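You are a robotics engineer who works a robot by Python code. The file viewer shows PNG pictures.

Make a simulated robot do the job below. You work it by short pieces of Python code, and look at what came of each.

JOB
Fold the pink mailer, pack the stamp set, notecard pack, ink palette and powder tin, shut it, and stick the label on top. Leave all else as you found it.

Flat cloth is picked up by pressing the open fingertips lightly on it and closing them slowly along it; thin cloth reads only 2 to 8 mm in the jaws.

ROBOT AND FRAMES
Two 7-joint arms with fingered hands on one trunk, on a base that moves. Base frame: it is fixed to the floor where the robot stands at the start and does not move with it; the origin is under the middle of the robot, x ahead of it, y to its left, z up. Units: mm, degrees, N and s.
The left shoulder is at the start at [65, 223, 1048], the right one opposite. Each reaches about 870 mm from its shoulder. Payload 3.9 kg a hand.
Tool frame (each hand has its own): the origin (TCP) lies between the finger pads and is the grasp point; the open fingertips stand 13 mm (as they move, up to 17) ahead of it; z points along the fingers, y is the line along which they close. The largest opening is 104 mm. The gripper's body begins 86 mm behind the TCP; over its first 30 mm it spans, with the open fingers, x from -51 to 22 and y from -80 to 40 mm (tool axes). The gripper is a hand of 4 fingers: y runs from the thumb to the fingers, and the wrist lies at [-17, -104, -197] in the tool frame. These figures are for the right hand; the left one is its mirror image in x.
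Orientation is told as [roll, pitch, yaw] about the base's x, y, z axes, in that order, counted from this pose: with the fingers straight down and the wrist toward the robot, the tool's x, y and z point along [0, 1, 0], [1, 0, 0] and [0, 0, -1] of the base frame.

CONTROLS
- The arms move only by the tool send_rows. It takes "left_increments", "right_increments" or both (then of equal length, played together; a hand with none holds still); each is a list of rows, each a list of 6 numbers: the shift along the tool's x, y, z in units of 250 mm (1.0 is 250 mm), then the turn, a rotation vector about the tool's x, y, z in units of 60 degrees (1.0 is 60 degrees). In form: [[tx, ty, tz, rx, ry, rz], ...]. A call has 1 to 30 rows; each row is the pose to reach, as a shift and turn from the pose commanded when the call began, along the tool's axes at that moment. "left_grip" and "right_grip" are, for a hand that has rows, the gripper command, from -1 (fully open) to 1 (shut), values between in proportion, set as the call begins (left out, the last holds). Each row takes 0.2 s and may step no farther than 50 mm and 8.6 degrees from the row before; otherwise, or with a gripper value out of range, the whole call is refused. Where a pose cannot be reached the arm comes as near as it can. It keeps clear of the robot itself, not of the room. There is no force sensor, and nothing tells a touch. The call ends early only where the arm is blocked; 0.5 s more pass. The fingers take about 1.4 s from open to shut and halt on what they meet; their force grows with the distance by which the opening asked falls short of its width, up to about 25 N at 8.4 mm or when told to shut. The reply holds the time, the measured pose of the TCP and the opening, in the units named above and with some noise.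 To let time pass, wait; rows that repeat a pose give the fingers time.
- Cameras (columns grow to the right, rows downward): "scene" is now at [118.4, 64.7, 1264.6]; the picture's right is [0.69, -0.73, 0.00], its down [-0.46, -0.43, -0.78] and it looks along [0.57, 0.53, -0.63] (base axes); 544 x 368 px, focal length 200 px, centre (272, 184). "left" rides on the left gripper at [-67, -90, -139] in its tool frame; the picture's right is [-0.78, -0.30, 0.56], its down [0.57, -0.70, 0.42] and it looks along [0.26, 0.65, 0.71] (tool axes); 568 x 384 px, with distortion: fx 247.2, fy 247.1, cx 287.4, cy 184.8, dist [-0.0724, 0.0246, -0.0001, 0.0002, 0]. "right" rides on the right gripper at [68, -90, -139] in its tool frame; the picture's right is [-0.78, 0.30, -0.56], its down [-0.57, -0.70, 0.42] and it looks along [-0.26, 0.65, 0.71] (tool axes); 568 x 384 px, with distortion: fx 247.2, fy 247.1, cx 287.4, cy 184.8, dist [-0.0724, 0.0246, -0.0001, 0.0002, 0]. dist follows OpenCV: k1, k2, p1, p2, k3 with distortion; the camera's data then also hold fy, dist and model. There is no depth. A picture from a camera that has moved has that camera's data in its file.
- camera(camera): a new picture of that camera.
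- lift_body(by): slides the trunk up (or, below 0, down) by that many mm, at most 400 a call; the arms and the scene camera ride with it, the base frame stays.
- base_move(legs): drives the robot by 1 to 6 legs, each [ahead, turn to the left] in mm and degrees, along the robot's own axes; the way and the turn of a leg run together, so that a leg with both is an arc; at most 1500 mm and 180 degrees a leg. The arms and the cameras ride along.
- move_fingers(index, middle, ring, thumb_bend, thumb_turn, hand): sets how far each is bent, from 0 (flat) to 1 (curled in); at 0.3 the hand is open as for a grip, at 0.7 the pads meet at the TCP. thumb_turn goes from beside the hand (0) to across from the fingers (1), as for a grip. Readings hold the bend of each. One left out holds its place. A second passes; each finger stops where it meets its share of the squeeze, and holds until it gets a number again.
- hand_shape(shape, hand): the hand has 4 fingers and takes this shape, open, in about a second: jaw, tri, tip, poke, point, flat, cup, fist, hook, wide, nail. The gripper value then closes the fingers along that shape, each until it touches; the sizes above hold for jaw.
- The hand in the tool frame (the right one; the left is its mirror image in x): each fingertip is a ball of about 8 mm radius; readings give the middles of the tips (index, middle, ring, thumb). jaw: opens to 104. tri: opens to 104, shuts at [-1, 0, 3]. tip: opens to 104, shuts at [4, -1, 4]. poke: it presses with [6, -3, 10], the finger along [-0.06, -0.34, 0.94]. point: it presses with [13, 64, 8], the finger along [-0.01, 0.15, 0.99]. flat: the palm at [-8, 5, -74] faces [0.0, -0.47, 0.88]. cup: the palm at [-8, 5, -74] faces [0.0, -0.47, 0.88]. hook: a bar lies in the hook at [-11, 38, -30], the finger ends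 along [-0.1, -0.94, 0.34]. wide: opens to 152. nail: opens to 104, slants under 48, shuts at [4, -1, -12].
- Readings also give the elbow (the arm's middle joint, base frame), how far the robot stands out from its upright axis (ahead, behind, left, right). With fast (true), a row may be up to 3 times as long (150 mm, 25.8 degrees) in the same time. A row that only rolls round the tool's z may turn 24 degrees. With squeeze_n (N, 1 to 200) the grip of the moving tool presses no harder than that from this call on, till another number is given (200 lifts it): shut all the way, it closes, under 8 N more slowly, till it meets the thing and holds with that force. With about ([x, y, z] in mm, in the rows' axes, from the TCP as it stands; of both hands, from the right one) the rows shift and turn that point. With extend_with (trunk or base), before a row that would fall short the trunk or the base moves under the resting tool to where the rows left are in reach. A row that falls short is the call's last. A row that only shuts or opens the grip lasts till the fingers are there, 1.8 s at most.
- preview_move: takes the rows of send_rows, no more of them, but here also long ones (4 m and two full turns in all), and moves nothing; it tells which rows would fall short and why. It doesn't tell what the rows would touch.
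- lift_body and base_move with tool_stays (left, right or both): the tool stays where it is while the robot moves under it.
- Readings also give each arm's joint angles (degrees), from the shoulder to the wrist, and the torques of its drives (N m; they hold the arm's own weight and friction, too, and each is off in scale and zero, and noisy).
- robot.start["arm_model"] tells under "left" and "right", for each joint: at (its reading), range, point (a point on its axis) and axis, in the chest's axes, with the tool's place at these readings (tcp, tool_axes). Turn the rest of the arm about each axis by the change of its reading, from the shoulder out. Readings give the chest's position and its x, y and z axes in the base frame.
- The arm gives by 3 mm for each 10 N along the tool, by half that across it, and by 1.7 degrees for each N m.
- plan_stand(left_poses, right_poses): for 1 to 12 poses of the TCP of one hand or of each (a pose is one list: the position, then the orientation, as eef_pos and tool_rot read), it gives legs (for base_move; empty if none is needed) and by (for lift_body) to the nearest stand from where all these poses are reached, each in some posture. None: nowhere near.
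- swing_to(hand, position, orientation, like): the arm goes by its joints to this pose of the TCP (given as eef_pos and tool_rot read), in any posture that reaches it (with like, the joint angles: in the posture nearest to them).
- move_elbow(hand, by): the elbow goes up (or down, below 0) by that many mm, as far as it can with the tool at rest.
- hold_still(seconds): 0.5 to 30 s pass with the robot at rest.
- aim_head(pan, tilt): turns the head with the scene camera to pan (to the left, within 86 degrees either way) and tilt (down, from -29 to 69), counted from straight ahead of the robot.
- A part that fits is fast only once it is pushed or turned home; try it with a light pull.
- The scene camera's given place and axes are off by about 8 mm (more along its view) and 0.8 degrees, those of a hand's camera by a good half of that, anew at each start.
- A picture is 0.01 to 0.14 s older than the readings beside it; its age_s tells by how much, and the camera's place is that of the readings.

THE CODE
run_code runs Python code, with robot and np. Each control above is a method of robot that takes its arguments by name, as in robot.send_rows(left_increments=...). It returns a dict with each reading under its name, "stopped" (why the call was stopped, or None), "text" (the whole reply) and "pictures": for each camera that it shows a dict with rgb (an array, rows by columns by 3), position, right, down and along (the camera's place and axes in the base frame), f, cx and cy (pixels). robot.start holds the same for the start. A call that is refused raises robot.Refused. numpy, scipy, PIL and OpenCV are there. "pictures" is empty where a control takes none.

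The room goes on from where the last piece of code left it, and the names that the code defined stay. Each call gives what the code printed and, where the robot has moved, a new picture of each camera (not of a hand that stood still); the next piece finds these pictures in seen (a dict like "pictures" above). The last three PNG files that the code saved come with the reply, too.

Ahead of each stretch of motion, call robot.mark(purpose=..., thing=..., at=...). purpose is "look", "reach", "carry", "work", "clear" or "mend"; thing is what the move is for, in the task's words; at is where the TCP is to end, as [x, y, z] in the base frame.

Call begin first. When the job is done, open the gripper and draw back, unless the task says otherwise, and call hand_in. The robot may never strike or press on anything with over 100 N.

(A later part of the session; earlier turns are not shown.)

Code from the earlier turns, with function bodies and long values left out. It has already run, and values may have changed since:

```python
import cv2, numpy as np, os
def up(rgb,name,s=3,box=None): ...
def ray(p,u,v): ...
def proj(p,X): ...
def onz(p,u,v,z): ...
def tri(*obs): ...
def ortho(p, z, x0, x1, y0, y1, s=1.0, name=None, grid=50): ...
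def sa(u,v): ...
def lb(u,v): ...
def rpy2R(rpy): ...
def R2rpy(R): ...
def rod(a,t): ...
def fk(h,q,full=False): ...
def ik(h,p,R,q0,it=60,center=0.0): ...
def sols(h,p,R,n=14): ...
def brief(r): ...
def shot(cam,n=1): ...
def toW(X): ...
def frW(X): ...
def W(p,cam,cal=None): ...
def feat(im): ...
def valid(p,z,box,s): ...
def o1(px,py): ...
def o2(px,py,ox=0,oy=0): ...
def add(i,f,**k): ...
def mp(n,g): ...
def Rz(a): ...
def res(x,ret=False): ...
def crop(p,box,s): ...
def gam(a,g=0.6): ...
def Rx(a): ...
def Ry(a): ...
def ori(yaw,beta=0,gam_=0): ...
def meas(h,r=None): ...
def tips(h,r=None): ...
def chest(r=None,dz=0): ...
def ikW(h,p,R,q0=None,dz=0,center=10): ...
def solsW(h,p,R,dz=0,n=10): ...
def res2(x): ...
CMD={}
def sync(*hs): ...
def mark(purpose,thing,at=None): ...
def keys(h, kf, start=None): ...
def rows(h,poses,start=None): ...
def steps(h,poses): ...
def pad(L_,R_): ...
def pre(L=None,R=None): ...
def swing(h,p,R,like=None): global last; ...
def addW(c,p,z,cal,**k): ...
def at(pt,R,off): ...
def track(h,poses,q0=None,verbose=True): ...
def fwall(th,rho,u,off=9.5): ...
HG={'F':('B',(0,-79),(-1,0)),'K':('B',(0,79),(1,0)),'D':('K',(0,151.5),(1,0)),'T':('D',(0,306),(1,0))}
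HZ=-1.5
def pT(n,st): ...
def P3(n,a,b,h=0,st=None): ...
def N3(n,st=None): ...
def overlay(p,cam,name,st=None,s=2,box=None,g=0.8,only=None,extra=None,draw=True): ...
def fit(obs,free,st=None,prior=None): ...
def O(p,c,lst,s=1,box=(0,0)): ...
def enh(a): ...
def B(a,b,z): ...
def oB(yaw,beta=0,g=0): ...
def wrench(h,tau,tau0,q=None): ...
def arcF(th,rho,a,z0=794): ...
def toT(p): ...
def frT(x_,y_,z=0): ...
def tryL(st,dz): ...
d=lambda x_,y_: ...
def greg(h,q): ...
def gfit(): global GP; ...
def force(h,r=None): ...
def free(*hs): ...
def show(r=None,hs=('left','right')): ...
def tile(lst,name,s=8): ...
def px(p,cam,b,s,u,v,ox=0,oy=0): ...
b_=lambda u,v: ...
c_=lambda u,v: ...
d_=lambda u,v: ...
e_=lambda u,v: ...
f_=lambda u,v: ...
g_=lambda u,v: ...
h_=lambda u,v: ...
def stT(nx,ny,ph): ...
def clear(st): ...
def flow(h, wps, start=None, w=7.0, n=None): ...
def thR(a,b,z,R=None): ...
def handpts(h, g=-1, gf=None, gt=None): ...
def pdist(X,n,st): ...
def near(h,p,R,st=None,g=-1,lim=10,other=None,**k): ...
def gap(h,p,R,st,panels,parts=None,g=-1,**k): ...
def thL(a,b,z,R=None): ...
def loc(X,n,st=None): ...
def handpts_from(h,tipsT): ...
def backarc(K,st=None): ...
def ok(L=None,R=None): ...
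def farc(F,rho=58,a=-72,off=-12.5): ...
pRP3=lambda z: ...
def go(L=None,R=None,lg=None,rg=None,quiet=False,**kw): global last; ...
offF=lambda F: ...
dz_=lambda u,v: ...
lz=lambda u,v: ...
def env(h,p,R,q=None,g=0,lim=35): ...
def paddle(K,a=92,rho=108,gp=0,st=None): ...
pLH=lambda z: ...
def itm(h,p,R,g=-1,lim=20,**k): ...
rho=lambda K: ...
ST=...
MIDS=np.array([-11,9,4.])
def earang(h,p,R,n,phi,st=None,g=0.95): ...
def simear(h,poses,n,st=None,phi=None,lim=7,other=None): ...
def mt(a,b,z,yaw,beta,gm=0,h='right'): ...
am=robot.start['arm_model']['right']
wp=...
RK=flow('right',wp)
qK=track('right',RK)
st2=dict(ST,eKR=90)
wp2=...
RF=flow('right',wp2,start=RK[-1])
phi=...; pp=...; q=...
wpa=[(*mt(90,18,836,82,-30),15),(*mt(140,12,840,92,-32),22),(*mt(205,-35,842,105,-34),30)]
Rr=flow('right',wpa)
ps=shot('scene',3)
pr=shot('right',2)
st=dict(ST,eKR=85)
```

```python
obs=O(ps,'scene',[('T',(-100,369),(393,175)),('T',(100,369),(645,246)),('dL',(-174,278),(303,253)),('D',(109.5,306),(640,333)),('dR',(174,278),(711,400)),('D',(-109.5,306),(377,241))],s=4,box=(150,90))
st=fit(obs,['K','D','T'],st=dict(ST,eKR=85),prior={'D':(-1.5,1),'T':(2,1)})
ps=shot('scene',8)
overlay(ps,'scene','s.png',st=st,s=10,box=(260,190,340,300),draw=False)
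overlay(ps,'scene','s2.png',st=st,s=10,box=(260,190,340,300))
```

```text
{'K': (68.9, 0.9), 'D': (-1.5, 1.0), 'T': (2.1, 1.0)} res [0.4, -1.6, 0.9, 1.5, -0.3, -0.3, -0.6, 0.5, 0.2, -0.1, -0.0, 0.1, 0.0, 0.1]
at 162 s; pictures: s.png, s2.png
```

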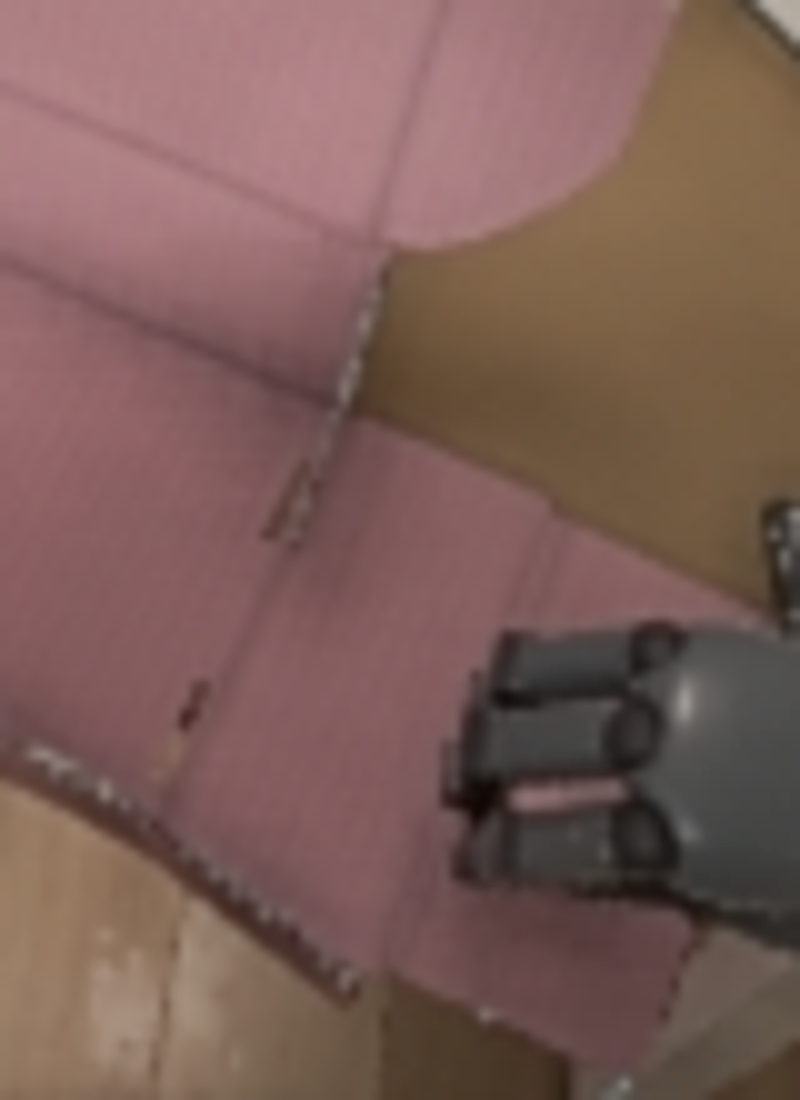

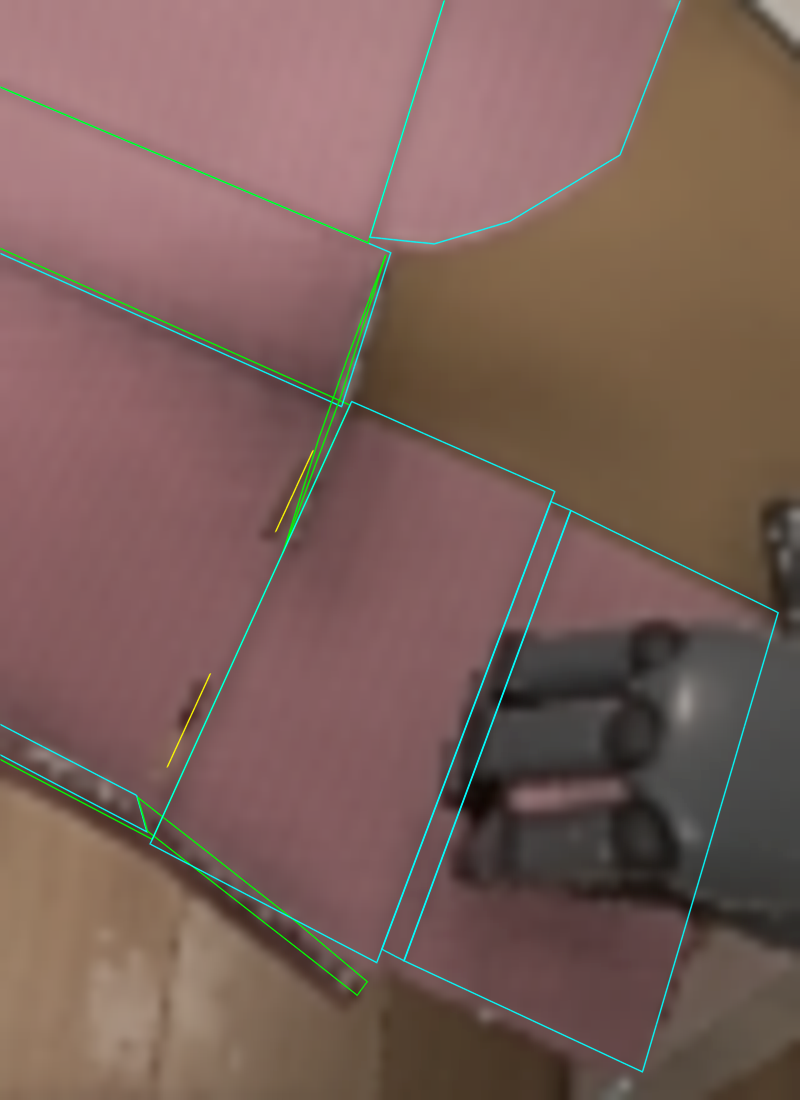

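```python
ST=dict(st,eKR=84)
wp2=[(*mt(217,-100,838,115,-32),25),(*mt(190,-134,832,115,-30),22),(*mt(180,-100,828,112,-28),18),(*mt(171,-66,827,110,-26),18),(*mt(153,-41,826,107,-24),18),(*mt(128,-30,825,104,-22),16),(*mt(103,-24,824,102,-20),14),(*mt(82,-24,824,100,-20),12),(*mt(64,-37,824,100,-20),10)]
RF=flow('right',wp2)
simear('right',RF,'eFR',lim=9)
ok(R=RF)
```

```text
0 [227 -67  37] phi -10 [-30, 59, -19, 131, 113, -44, -91]   
1 [231 -88  35] phi -10 [-31, 60, -21, 132, 112, -45, -92]   
2 [ 230 -106   34] phi -10 [-30, 61, -24, 133, 109, -45, -91]   
3 [ 216 -127   31] phi -2 [-29, 60, -29, 136, 102, -41, -87] rng/eFR-:3  
4 [ 204 -140   28] phi -2 [-27, 60, -34, 137, 95, -38, -82]   
5 [ 200 -127   26] phi -2 [-26, 60, -34, 137, 93, -37, -79] rng/eFR-:2 rngP/eFR-:5  
6 [ 193 -106   24] phi 20 [-23, 59, -34, 135, 92, -37, -76] rng/eFR-:0 rngP/eFR-:0  
7 [189 -89  24] phi 40 [-21, 59, -34, 134, 91, -37, -73] rng/eFR-:0 rngP/eFR-:0  
8 [184 -73  24] phi 55 [-19, 58, -34, 133, 89, -37, -70] rng/eFR-:0 rngP/eFR-:0 th/oR+:8 th/sR+:8  
9 [175 -60  23] phi 69 [-17, 57, -35, 133, 85, -37, -65] rng/eFR-:1 rngP/eFR-:1 th/oR+:8  
10 [166 -49  23] phi 79 [-15, 56, -36, 132, 81, -36, -60] mid/eFR-:9 midP/eFR-:9 rng/eFR-:0 rngP/eFR-:0 th/oR+:8  
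11 [154 -42  23] phi 89 [-13, 54, -38, 132, 75, -36, -54] mid/eFR-:5 midP/eFR-:5 rng/eFR-:0 rngP/eFR-:0 th/oR+:8  
12 [140 -38  22] phi 99 [-12, 51, -39, 131, 68, -36, -49] idx/eFR-:2 idxP/eFR-:2 mid/eFR-:0 midP/eFR-:0 rng/eFR-:0 rngP/eFR-:0 th/oR+:8  
13 [127 -35  22] phi 116 [-10, 48, -41, 130, 63, -38, -44] idx/eFR-:0 idxP/eFR-:0 mid/eFR-:5 midP/eFR-:5 th/oR+:8  
14 [115 -33  22] phi 130 [-9, 45, -42, 129, 58, -39, -40] th/B+:8 idx/eFR-:0 idxP/eFR-:0 th/oR+:8  
15 [103 -32  22] phi 139 [-9, 43, -43, 128, 54, -40, -37] th/B+:8 idx/eFR-:0 idxP/eFR-:0  
16 [ 94 -33  22] phi 146 [-9, 41, -43, 127, 51, -40, -35] th/B+:8 idx/eFR-:0 idxP/eFR-:0  
17 [ 86 -37  22] phi 153 [-8, 39, -44, 127, 49, -40, -34] th/B+:8 idx/eFR-:0 idxP/eFR-:0  
18 [ 80 -41  22] phi 159 [-8, 38, -45, 127, 47, -41, -34] th/B+:8 idx/eFR-:1 idxP/eFR-:1  
19 [ 76 -46  22] phi 165 [-8, 37, -46, 127, 46, -41, -33] th/B+:8 idx/eFR-:1 idxP/eFR-:1  
steps {'right': (np.float64(25.7), np.float64(3.4))} 20
every row is in reach
right fingertips at the last pose, as now bent (base frame): [[777.0, 290.0, 824.0], [775.0, 308.0, 824.0], [774.0, 327.0, 827.0], [795.0, 299.0, 818.0]]
at 162 s; pictures: scene
```

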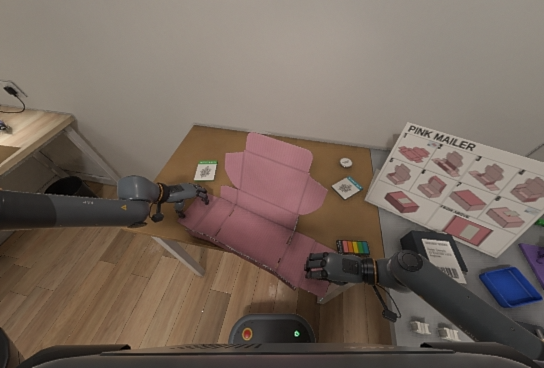

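```python
wp2=[(*mt(217,-100,838,115,-32),25),(*mt(192,-136,832,115,-32),22),(*mt(180,-100,830,112,-32),18),(*mt(171,-66,829,110,-32),18),(*mt(153,-41,828,107,-32),18),(*mt(128,-30,828,104,-31,3),16),(*mt(101,-24,827,103,-30,8),14),(*mt(80,-25,827,103,-29,11),12),(*mt(64,-36,827,103,-28,13),10)]
RF=flow('right',wp2)
simear('right',RF,'eFR',lim=9)
```

```text
0 [226 -68  36] phi -10 [-30, 59, -20, 131, 113, -44, -91]   
1 [230 -90  35] phi -10 [-31, 60, -21, 132, 111, -45, -92]   
2 [ 230 -106   34] phi -10 [-30, 61, -24, 133, 109, -45, -91]   
3 [ 223 -121   32] phi -10 [-30, 60, -26, 135, 106, -43, -90] rng/eFR+:1  
4 [ 211 -135   29] phi -4 [-29, 59, -30, 135, 102, -41, -88] rng/eFR-:9  
5 [ 206 -142   28] phi -4 [-28, 59, -32, 136, 100, -40, -87]   
6 [ 203 -136   27] phi -4 [-28, 58, -32, 135, 100, -39, -87] rng/eFR-:8  
7 [ 198 -122   26] phi 3 [-26, 58, -32, 134, 100, -39, -85] rng/eFR-:1 rngP/eFR-:4  
8 [ 193 -106   26] phi 20 [-25, 57, -31, 133, 101, -40, -84] rng/eFR-:1 rngP/eFR-:2  
9 [189 -90  25] phi 37 [-23, 56, -30, 131, 102, -40, -83] rng/eFR-:1 rngP/eFR-:1  
10 [184 -73  25] phi 52 [-21, 55, -30, 130, 102, -40, -82] rng/eFR-:1 rngP/eFR-:1 th/oR+:8 th/sR+:9  
11 [175 -60  24] phi 64 [-19, 54, -30, 128, 101, -40, -80] rng/eFR-:0 rngP/eFR-:1 th/oR+:8  
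12 [166 -49  24] phi 75 [-17, 53, -31, 127, 100, -39, -78] rng/eFR-:1 rngP/eFR-:2 th/oR+:7  
13 [154 -42  24] phi 84 [-15, 52, -32, 127, 97, -37, -73] mid/eFR-:6 midP/eFR-:6 rng/eFR-:0 rngP/eFR-:1 th/oR+:8  
14 [140 -38  24] phi 94 [-13, 51, -35, 126, 93, -36, -67] idx/eFR-:5 idxP/eFR-:5 mid/eFR-:2 midP/eFR-:2 rng/eFR-:0 rngP/eFR-:2 th/oR+:9  
15 [126 -35  24] phi 106 [-10, 50, -36, 125, 90, -36, -62] idx/eFR-:0 idxP/eFR-:0 mid/eFR-:1 midP/eFR-:1 rng/eFR-:4 rngP/eFR-:7 th/oR+:9  
16 [113 -33  24] phi 121 [-7, 48, -38, 124, 88, -36, -57] idx/eFR-:1 idxP/eFR-:1 mid/eFR-:6 midP/eFR-:7  
17 [102 -32  25] phi 132 [-5, 46, -40, 122, 86, -37, -53] idx/eFR-:0 idxP/eFR-:3 mid/eFR-:9  
18 [ 92 -34  25] phi 141 [-3, 45, -41, 122, 84, -37, -50] idx/eFR-:0 idxP/eFR-:5  
19 [ 84 -38  26] phi 151 [-2, 44, -42, 121, 82, -38, -46] idx/eFR-:1 idxP/eFR-:8  
20 [ 76 -44  26] phi 160 [-1, 43, -43, 121, 79, -38, -43] idx/eFR-:1
at 162 s; pictures: none, as the robot has not moved
```

```python
wp2=[(*mt(220,-100,838,115,-32),28),(*mt(208,-134,833,115,-32),20),(*mt(184,-126,831,114,-32),20),(*mt(179,-98,830,112,-32),18),(*mt(171,-66,829,110,-32),18),(*mt(153,-41,828,107,-32),18),(*mt(128,-30,828,104,-31,3),16),(*mt(101,-24,827,103,-30,8),14),(*mt(80,-25,827,103,-29,11),12),(*mt(64,-35,827,103,-28,13),10)]
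RF=flow('right',wp2)
print([near('right',p,R,g=.95,lim=9) for p,R in RF[:7]])
if ok(R=RF):
    mark('work','fold in the right front ear of the mailer',RF[-1][0]); go(R=RF)
    last=robot.hold_still(seconds=2.5); show()
ps=shot('scene',2); pr=shot('right',1)
st=dict(ST,eFR=155)
overlay(ps,'scene','s.png',st=st,s=4,box=(150,90,440,310))
overlay(pr,'right','r.png',st=st,s=2)
```

```text
['', '', '', 'rng/eFR+:9', 'rng/eFR-:8', 'rng/eFR-:5', 'rng/eFR-:-1 rngP/eFR-:4']
steps {'right': (np.float64(24.8), np.float64(3.4))} 21
every row is in reach
right fingertips at the last pose, as now bent (base frame): [[778.0, 293.0, 831.0], [775.0, 310.0, 827.0], [774.0, 329.0, 825.0], [795.0, 301.0, 822.0]]
t 166.3 stopped: None
  right [   2.7 -153.   829.2] err [1.3 0.2 0.4] [-0.  -0.1 -0.2] w 2.6 q [-1, 43, -44, 121, 79, -37, -43] F [-0.7 -1.5  1.2]
t 168.8 stopped: None
  left [-263.8   27.6  814.3] err [ 4.2  2.  10.3] [ 0.3 -0.4  0.7] w 71.0 q [67, 78, -117, 104, 44, 2, 33] F [  1.2  -1.2 -23.2]
  right [   2.4 -153.1  829.6] err [1.  0.1 0.8] [ 0.1 -0.1 -0.2] w 1.5 q [-1, 43, -44, 121, 79, -37, -43] F [ 1.5 -1.9  1.5]
at 169 s; pictures: scene, right, s.png, r.png
```

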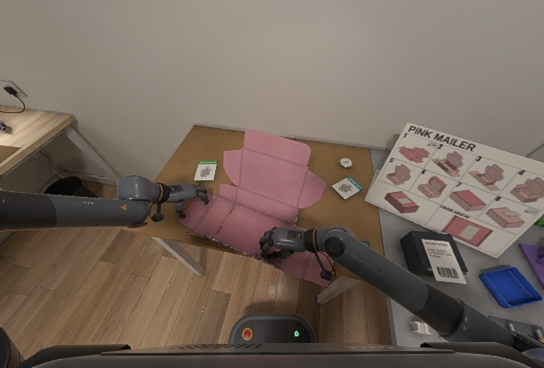

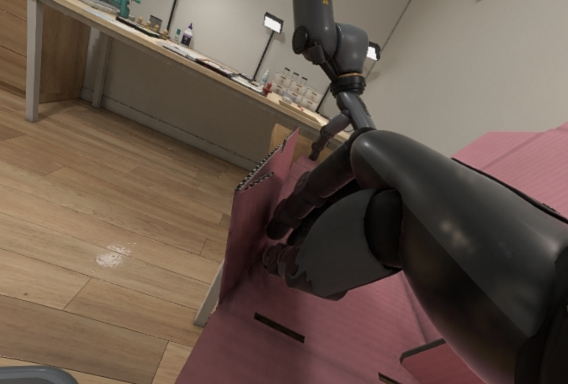

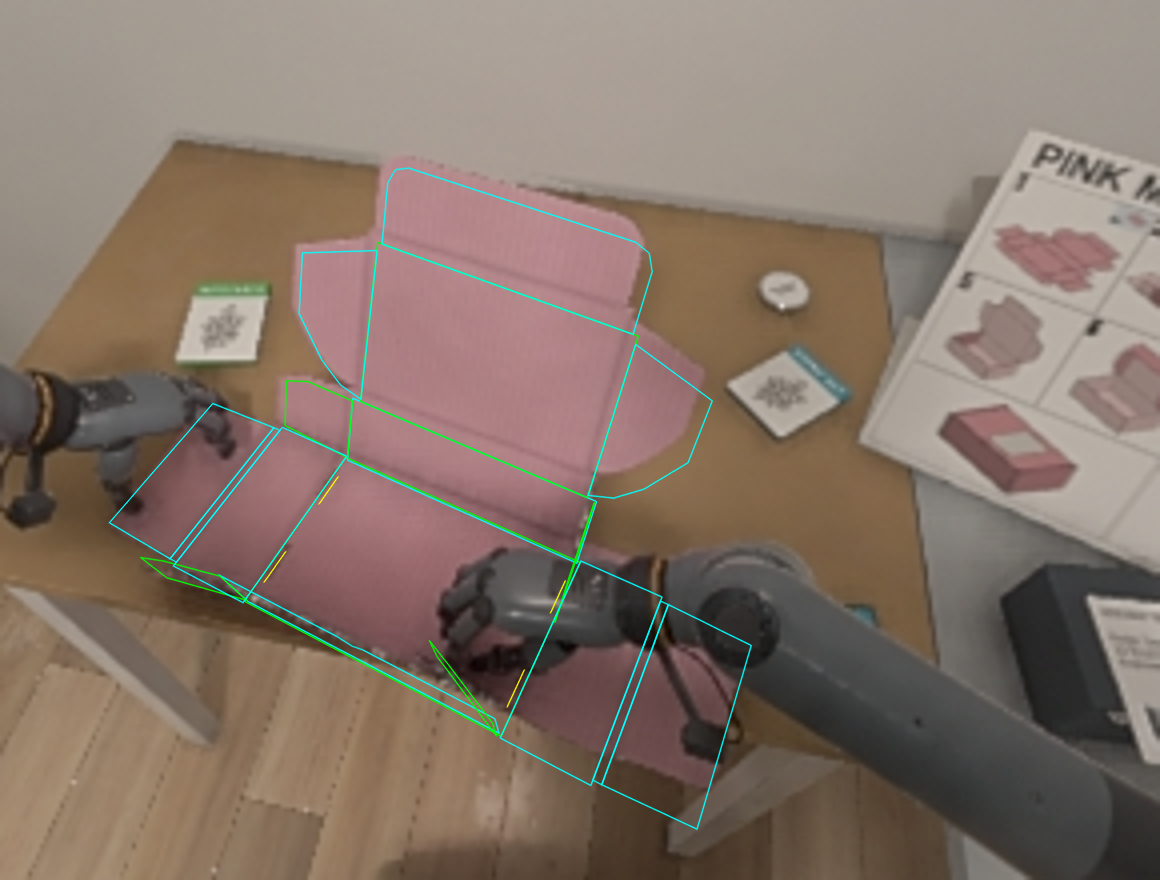

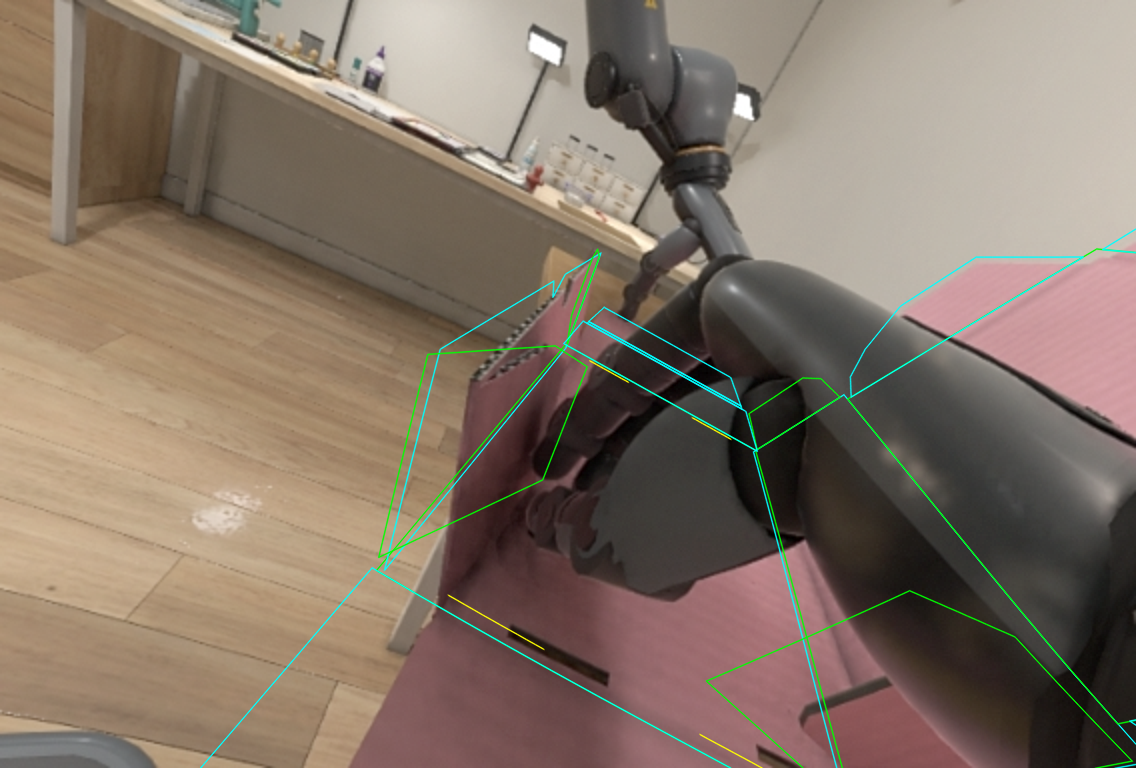

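```python
pl=shot('left',2); pr=shot('right',2); ps=shot('scene',3)
obs=O(ps,'scene',[('T',(-100,369),(385,162)),('T',(100,369),(637,218)),('dL',(-174,278),(296,245)),('D',(109.5,306),(632,307)),('dR',(174,278),(704,373)),('iR',(272.5,-73.3),(712,787))],s=4,box=(150,90))
obs+=O(pr,'right',[('B',(115,-42),(558,657)),('F',(117.5,-151.3),(476,381))],s=2)
st=fit(obs,['u','v','yaw','K','F'],st=dict(ST,eFR=170))
overlay(pl,'left','l.png',st=st,s=2); overlay(pr,'right','r.png',st=st,s=2); overlay(ps,'scene','s.png',st=st,s=4,box=(150,90,440,310))
```

```text
{'u': (-42.2, 0.8), 'v': (-66.4, 1.0), 'yaw': (-24.0, 0.4), 'K': (67.9, 1.1), 'F': (75.5, 0.7)} res [0.3, -1.2, 0.6, 2.2, -0.5, 0.0, -0.2, 0.5, 0.3, -1.2, -0.3, -0.1, 0.0, -0.7, -0.2, 1.1]
at 169 s; pictures: l.png, r.png, s.png
```

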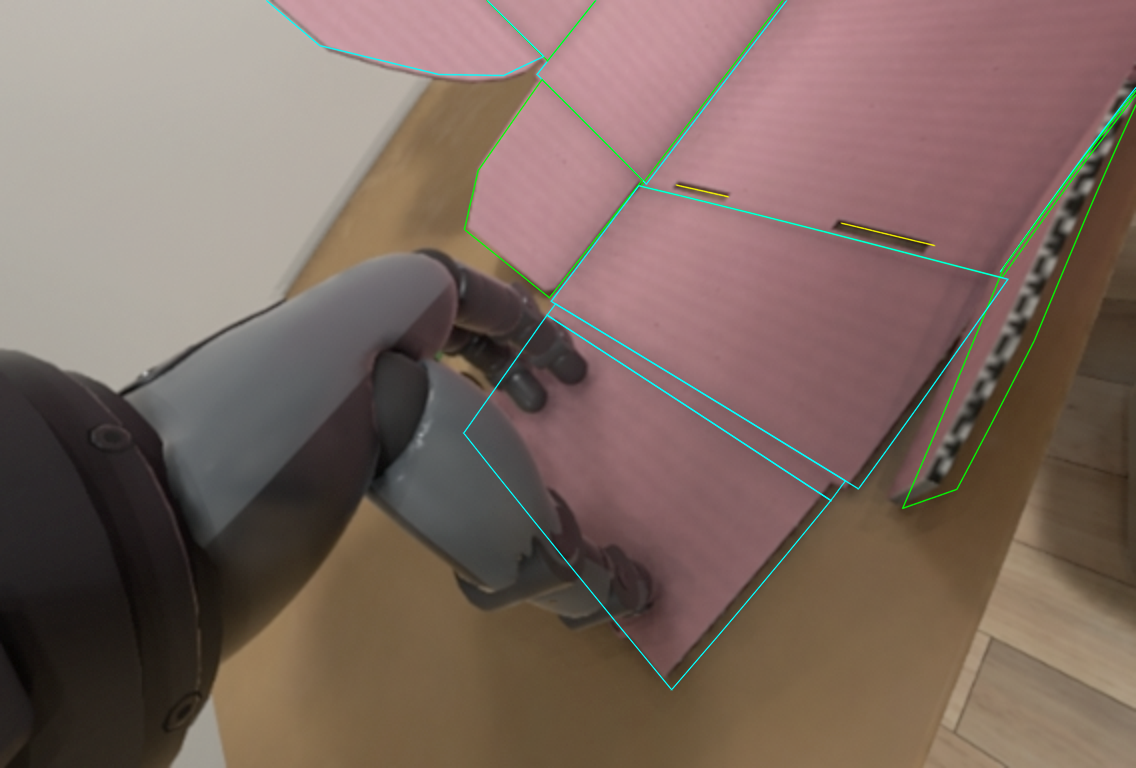

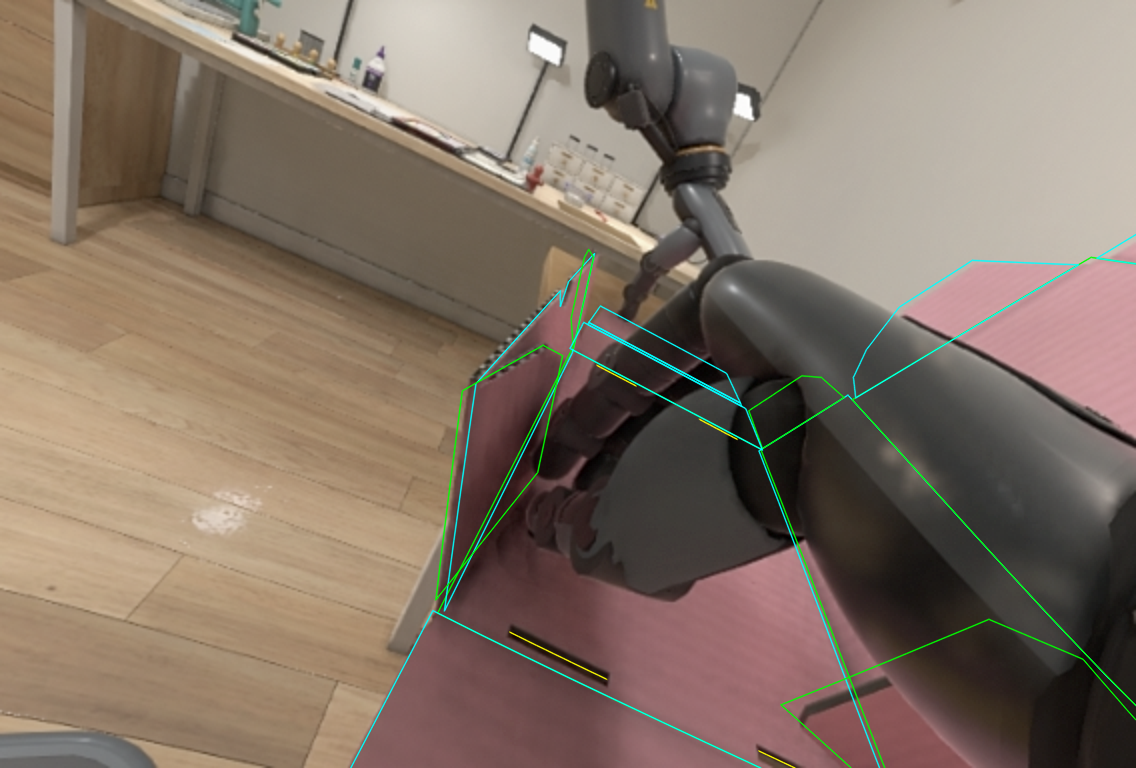

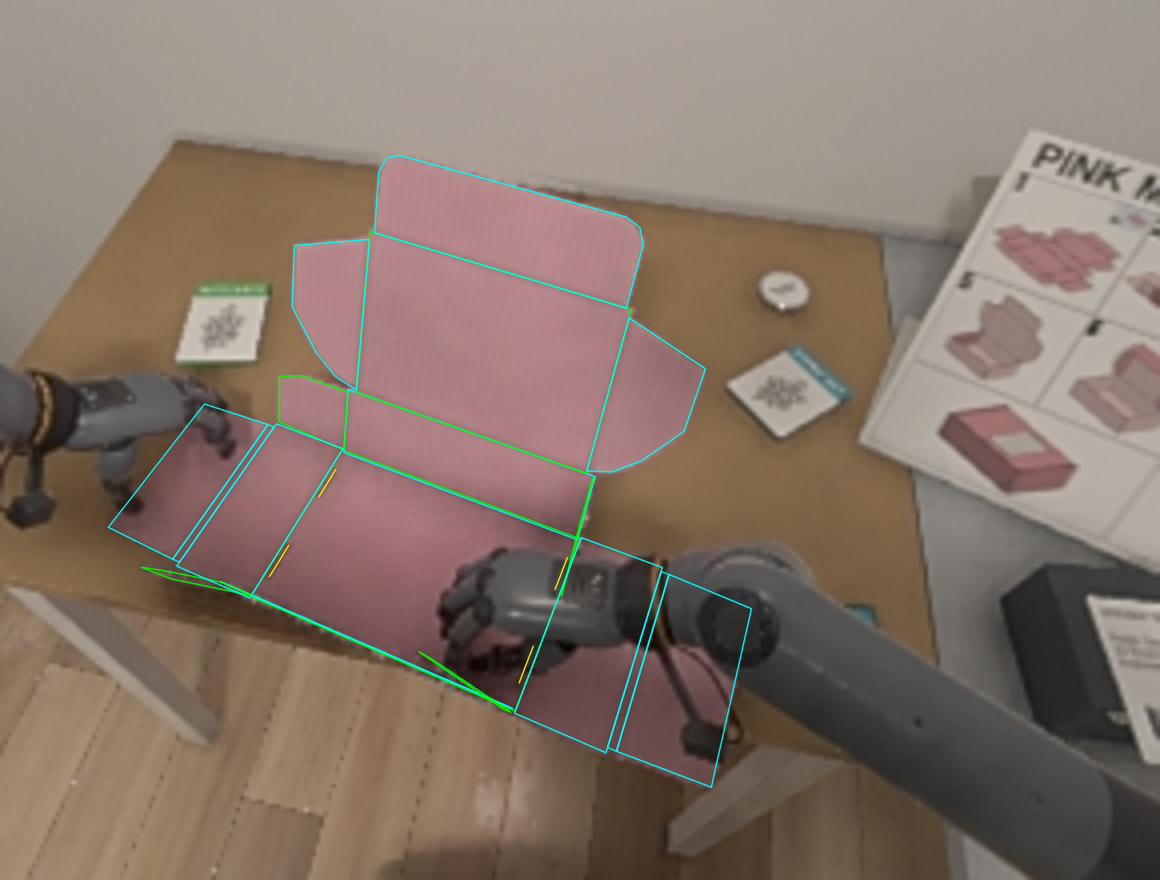

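```python
ST=dict(st,eFR=105)
p0,R0_=CMD['right']; print(loc(p0+R0_@MIDS,'B'))
wp=[(*mt(68,-36,838,99,-28,12),12),(*mt(76,-24,872,97,-28,8),18),(*mt(100,-22,912,94,-30,3),22)]
Rr=flow('right',wp)
for p,R in Rr: print(near('right',p,R,g=.95,lim=9))
mark('clear','right front ear of the mailer',Rr[-1][0])
if ok(R=Rr): go(R=Rr)
pl=shot('left',2); pr=shot('right',2); ps=shot('scene',3)
overlay(pl,'left','l.png',s=2); overlay(pr,'right','r.png',s=2); overlay(ps,'scene','s.png',s=4,box=(150,90,440,310))
```

```text
[ 63.7 -52.5  24. ]
th/eFR+:-8 thP/eFR-:-11 thM/eFR-:9
th/eFR-:-10 thP/eFR-:-11
th/eFR-:-10 thP/eFR-:-8
th/eFR-:-9 thP/eFR-:-4
th/eFR-:-9 thP/eFR-:0
th/eFR+:-6
th/eFR-:8

steps {'right': (np.float64(16.6), np.float64(2.1))} 8
every row is in reach
right fingertips at the last pose, as now bent (base frame): [[813.0, 323.0, 912.0], [812.0, 341.0, 912.0], [812.0, 360.0, 914.0], [829.0, 331.0, 904.0]]
t 170.8 stopped: None
  right [  45.7 -139.9  910.9] err [ 0.1  1.  -0.6] [ 0.1 -0.2 -0.2] w 2.4 q [-10, 53, -34, 138, 70, -33, -36] F [ 2.7 -3.   2.8]
at 171 s; pictures: scene, right, l.png, r.png, s.png
```

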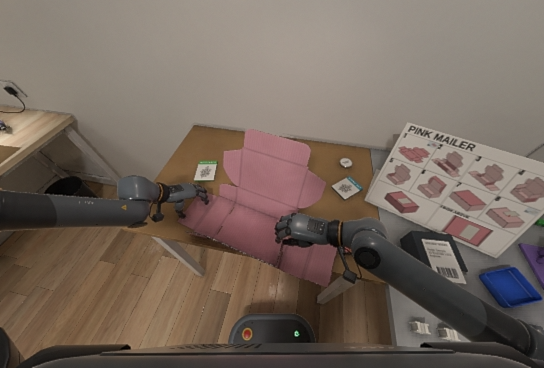

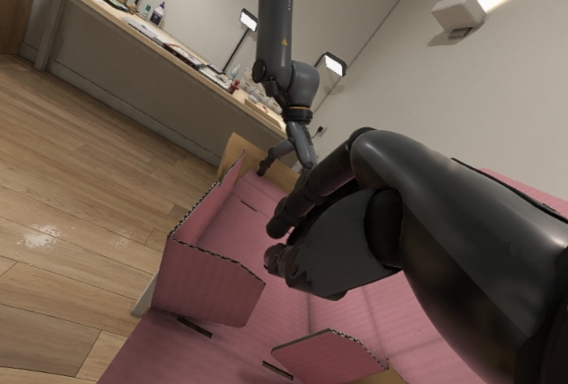

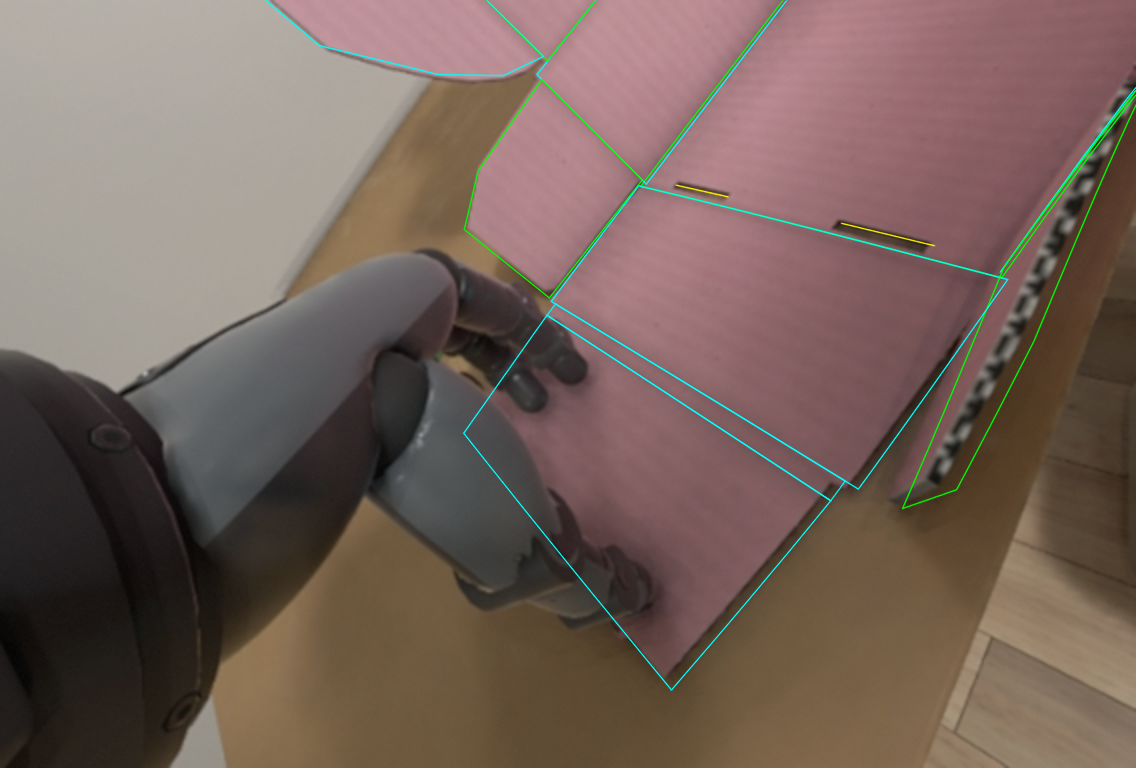

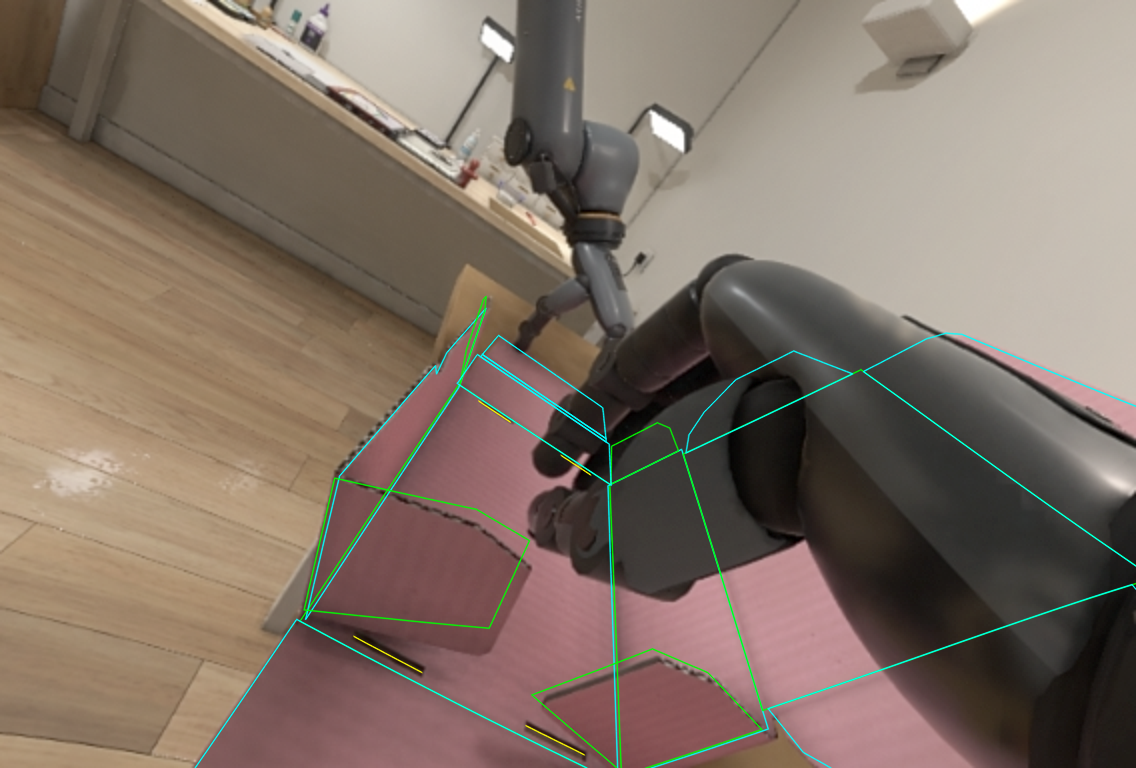

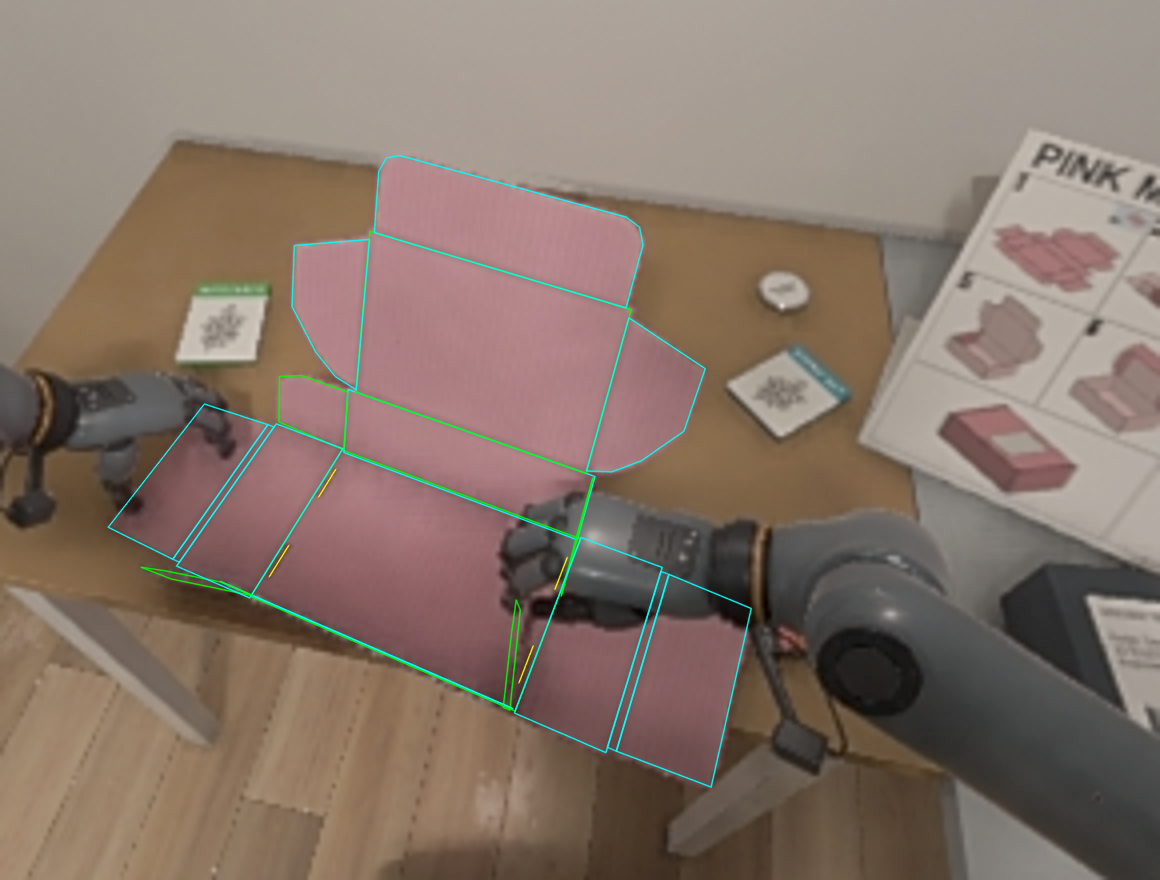

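```python
obs=O(ps,'scene',[('T',(-100,369),(385,162)),('T',(100,369),(637,218)),('dL',(-174,278),(296,245)),('D',(109.5,306),(632,307)),('dR',(174,278),(704,373)),('iR',(272.5,-73.3),(712,787))],s=4,box=(150,90))
obs+=O(pr,'right',[('B',(115,-42),(389,655)),('B',(115,42),(556,742)),('F',(117.5,-151.3),(339,477)),('eFR',(193,-135,-3),(529,568)),('eFR',(193,-82,-3),(489,652)),('eKR',(193,135,-1.5),(658,657)),('eKR',(193,82,-1.5),(543,700))],s=2)
obs+=O(pl,'left',[('B',(-115,42),(701,192)),('B',(-115,-42),(881,236))],s=2)
ST=fit(obs,['u','v','yaw','K','F','eFR','eKR'])
print(HZ,HG)
for ab in [(272,-73),(255,-60),(255,-50),(194,-80),(120,-80),(0,0)]: print(ab,toT(B(*ab,800)).round())
```

```text
{'u': (-42.3, 0.5), 'v': (-65.9, 0.4), 'yaw': (-23.9, 0.2), 'K': (66.9, 0.4), 'F': (75.2, 0.6), 'eFR': (97.2, 1.1), 'eKR': (83.0, 0.6)} res [0.9, -1.6, 0.8, 1.5, -0.0, -0.4, -0.1, -0.1, 0.3, -1.9, -0.3, -0.4, 0.1, -0.3, 0.1, -1.1, 0.3, -0.6, 1.5, -1.5, 0.4, 1.5, 0.4, -0.5, -3.9, 0.4, -0.6, -0.6, 1.3, -1.2]
-1.5 {'F': ('B', (0, -79), (-1, 0)), 'K': ('B', (0, 79), (1, 0)), 'D': ('K', (0, 151.5), (1, 0)), 'T': ('D', (0, 306), (1, 0)), 'eFL': ('F', (-117.5, 0), (0, 1)), 'eKL': ('K', (-117.5, 0), (0, 1)), 'dL': ('D', (-109.5, 0), (0, 1)), 'oL': ('B', (-120, 0), (0, 1)), 'sL': ('oL', (-194, 0), (0, 1)), 'iL': ('sL', (-201, 0), (0, 1)), 'eFR': ('F', (117.5, 0), (0, -1)), 'eKR': ('K', (117.5, 0), (0, -1)), 'dR': ('D', (109.5, 0), (0, -1)), 'oR': ('B', (120, 0), (0, -1)), 'sR': ('oR', (194, 0), (0, -1)), 'iR': ('sR', (201, 0), (0, -1))}
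(272, -73) [193. -48. 800.]
(255, -60) [179. -32. 800.]
(255, -50) [181. -22. 800.]
(194, -80) [115. -40. 800.]
(120, -80) [ 43. -26. 800.]
(0, 0) [-60.  75. 800.]
at 171 s; pictures: none, as the robot has not moved
```

```python
THM=np.array([1,-13.5,-4.])
def earpress(n,ang,yaw,beta,dz=0,ab=(174,143.4)):
    w='K' if 'K' in n else 'F'; sg=1 if w=='K' else -1; st=dict(ST,**{w:ang})
    R=oB(yaw,beta); return at(P3(n,ab[0],sg*ab[1],-1.5,st)+[0,0,9+dz],R,THM),R
wp=[(*earpress('eKR',67,76,-42,14),18),(*earpress('eKR',67,72,-46,2),8)]
Rr=flow('right',wp); n1=len(Rr)
Ks=[73,79,85,90]
Rr+=[earpress('eKR',K,72,-46) for K in Ks]
q=np.array(last['right_joint angles'])
for (p,R),K in zip(Rr,[67]*n1+Ks):
    q=track('right',[(p,R)],q,verbose=False)
    print(loc(p,'B'),K,q.round().astype(int).tolist(),near('right',p,R,st=dict(ST,K=K),g=.95,lim=12),env('right',p,R,q,g=1))
```

```text
[111.   -4.2 108.6] 67 [-9, 53, -32, 135, 74, -30, -39]  
[111.2  20.2 108.7] 67 [-9, 52, -30, 133, 77, -26, -41]  
[111.4  39.3 108.7] 67 [-10, 51, -29, 131, 78, -23, -43]  
[111.8  51.8 108.8] 67 [-11, 49, -28, 130, 77, -20, -44]  
[112.3  56.6 108.8] 67 [-14, 47, -28, 130, 75, -16, -45]  
[112.8  57.1 105. ] 67 [-14, 48, -29, 130, 79, -12, -49] th/eKR+:9 
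[113.   57.3  97.6] 67 [-14, 49, -30, 128, 90, -8, -59] th/eKR+:2 thP/eKR-:8 
[113.   48.9  92.4] 73 [-15, 48, -30, 129, 92, -8, -62] th/eKR+:-1 thP/eKR-:7 
[113.   41.   88.3] 79 [-16, 48, -30, 129, 93, -8, -64] th/eKR+:-1 thP/eKR-:7 
[113.   33.5  83.5] 85 [-18, 46, -30, 129, 94, -9, -67] th/eKR+:-1 thP/eKR-:7 
[113.   27.7  78.8] 90 [-19, 45, -30, 128, 96, -10, -70] rng/eKR+:10 th/eKR+:-2 thP/eKR-:7 rng/dR+:10 rngP/dR+:10
at 171 s; pictures: none, as the robot has not moved
```

```python
Rr=flow('right',[(*earpress('eKR',67,75,-42,12),22),(*earpress('eKR',67,72,-45,1),11)])+[earpress('eKR',K,72,-45) for K in [73,79,85,90]]
if ok(R=Rr):
    mark('work','press the right back ear down to stand the back wall up',Rr[-1][0]); go(R=Rr)
pr=shot('right',1); ps=shot('scene',2)
st=dict(ST,K=90)
overlay(pr,'right','r.png',st=st,s=2); overlay(ps,'scene','s.png',st=st,s=4,box=(150,90,440,310))
```

```text
steps {'right': (np.float64(30.0), np.float64(4.6))} 10
every row is in reach
right fingertips at the last pose, as now bent (base frame): [[813.0, 387.0, 885.0], [818.0, 405.0, 885.0], [827.0, 422.0, 888.0], [828.0, 390.0, 872.0]]
t 173.3 stopped: None
  right [ 73.5 -86.9 881.6] err [ 1.3 -0.5 -0. ] [ 0.2 -0.1 -0. ] w 2.3 q [-17, 48, -33, 129, 87, -6, -61] F [ 3.  -3.4  0.9]
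at 173 s; pictures: scene, right, r.png, s.png
```

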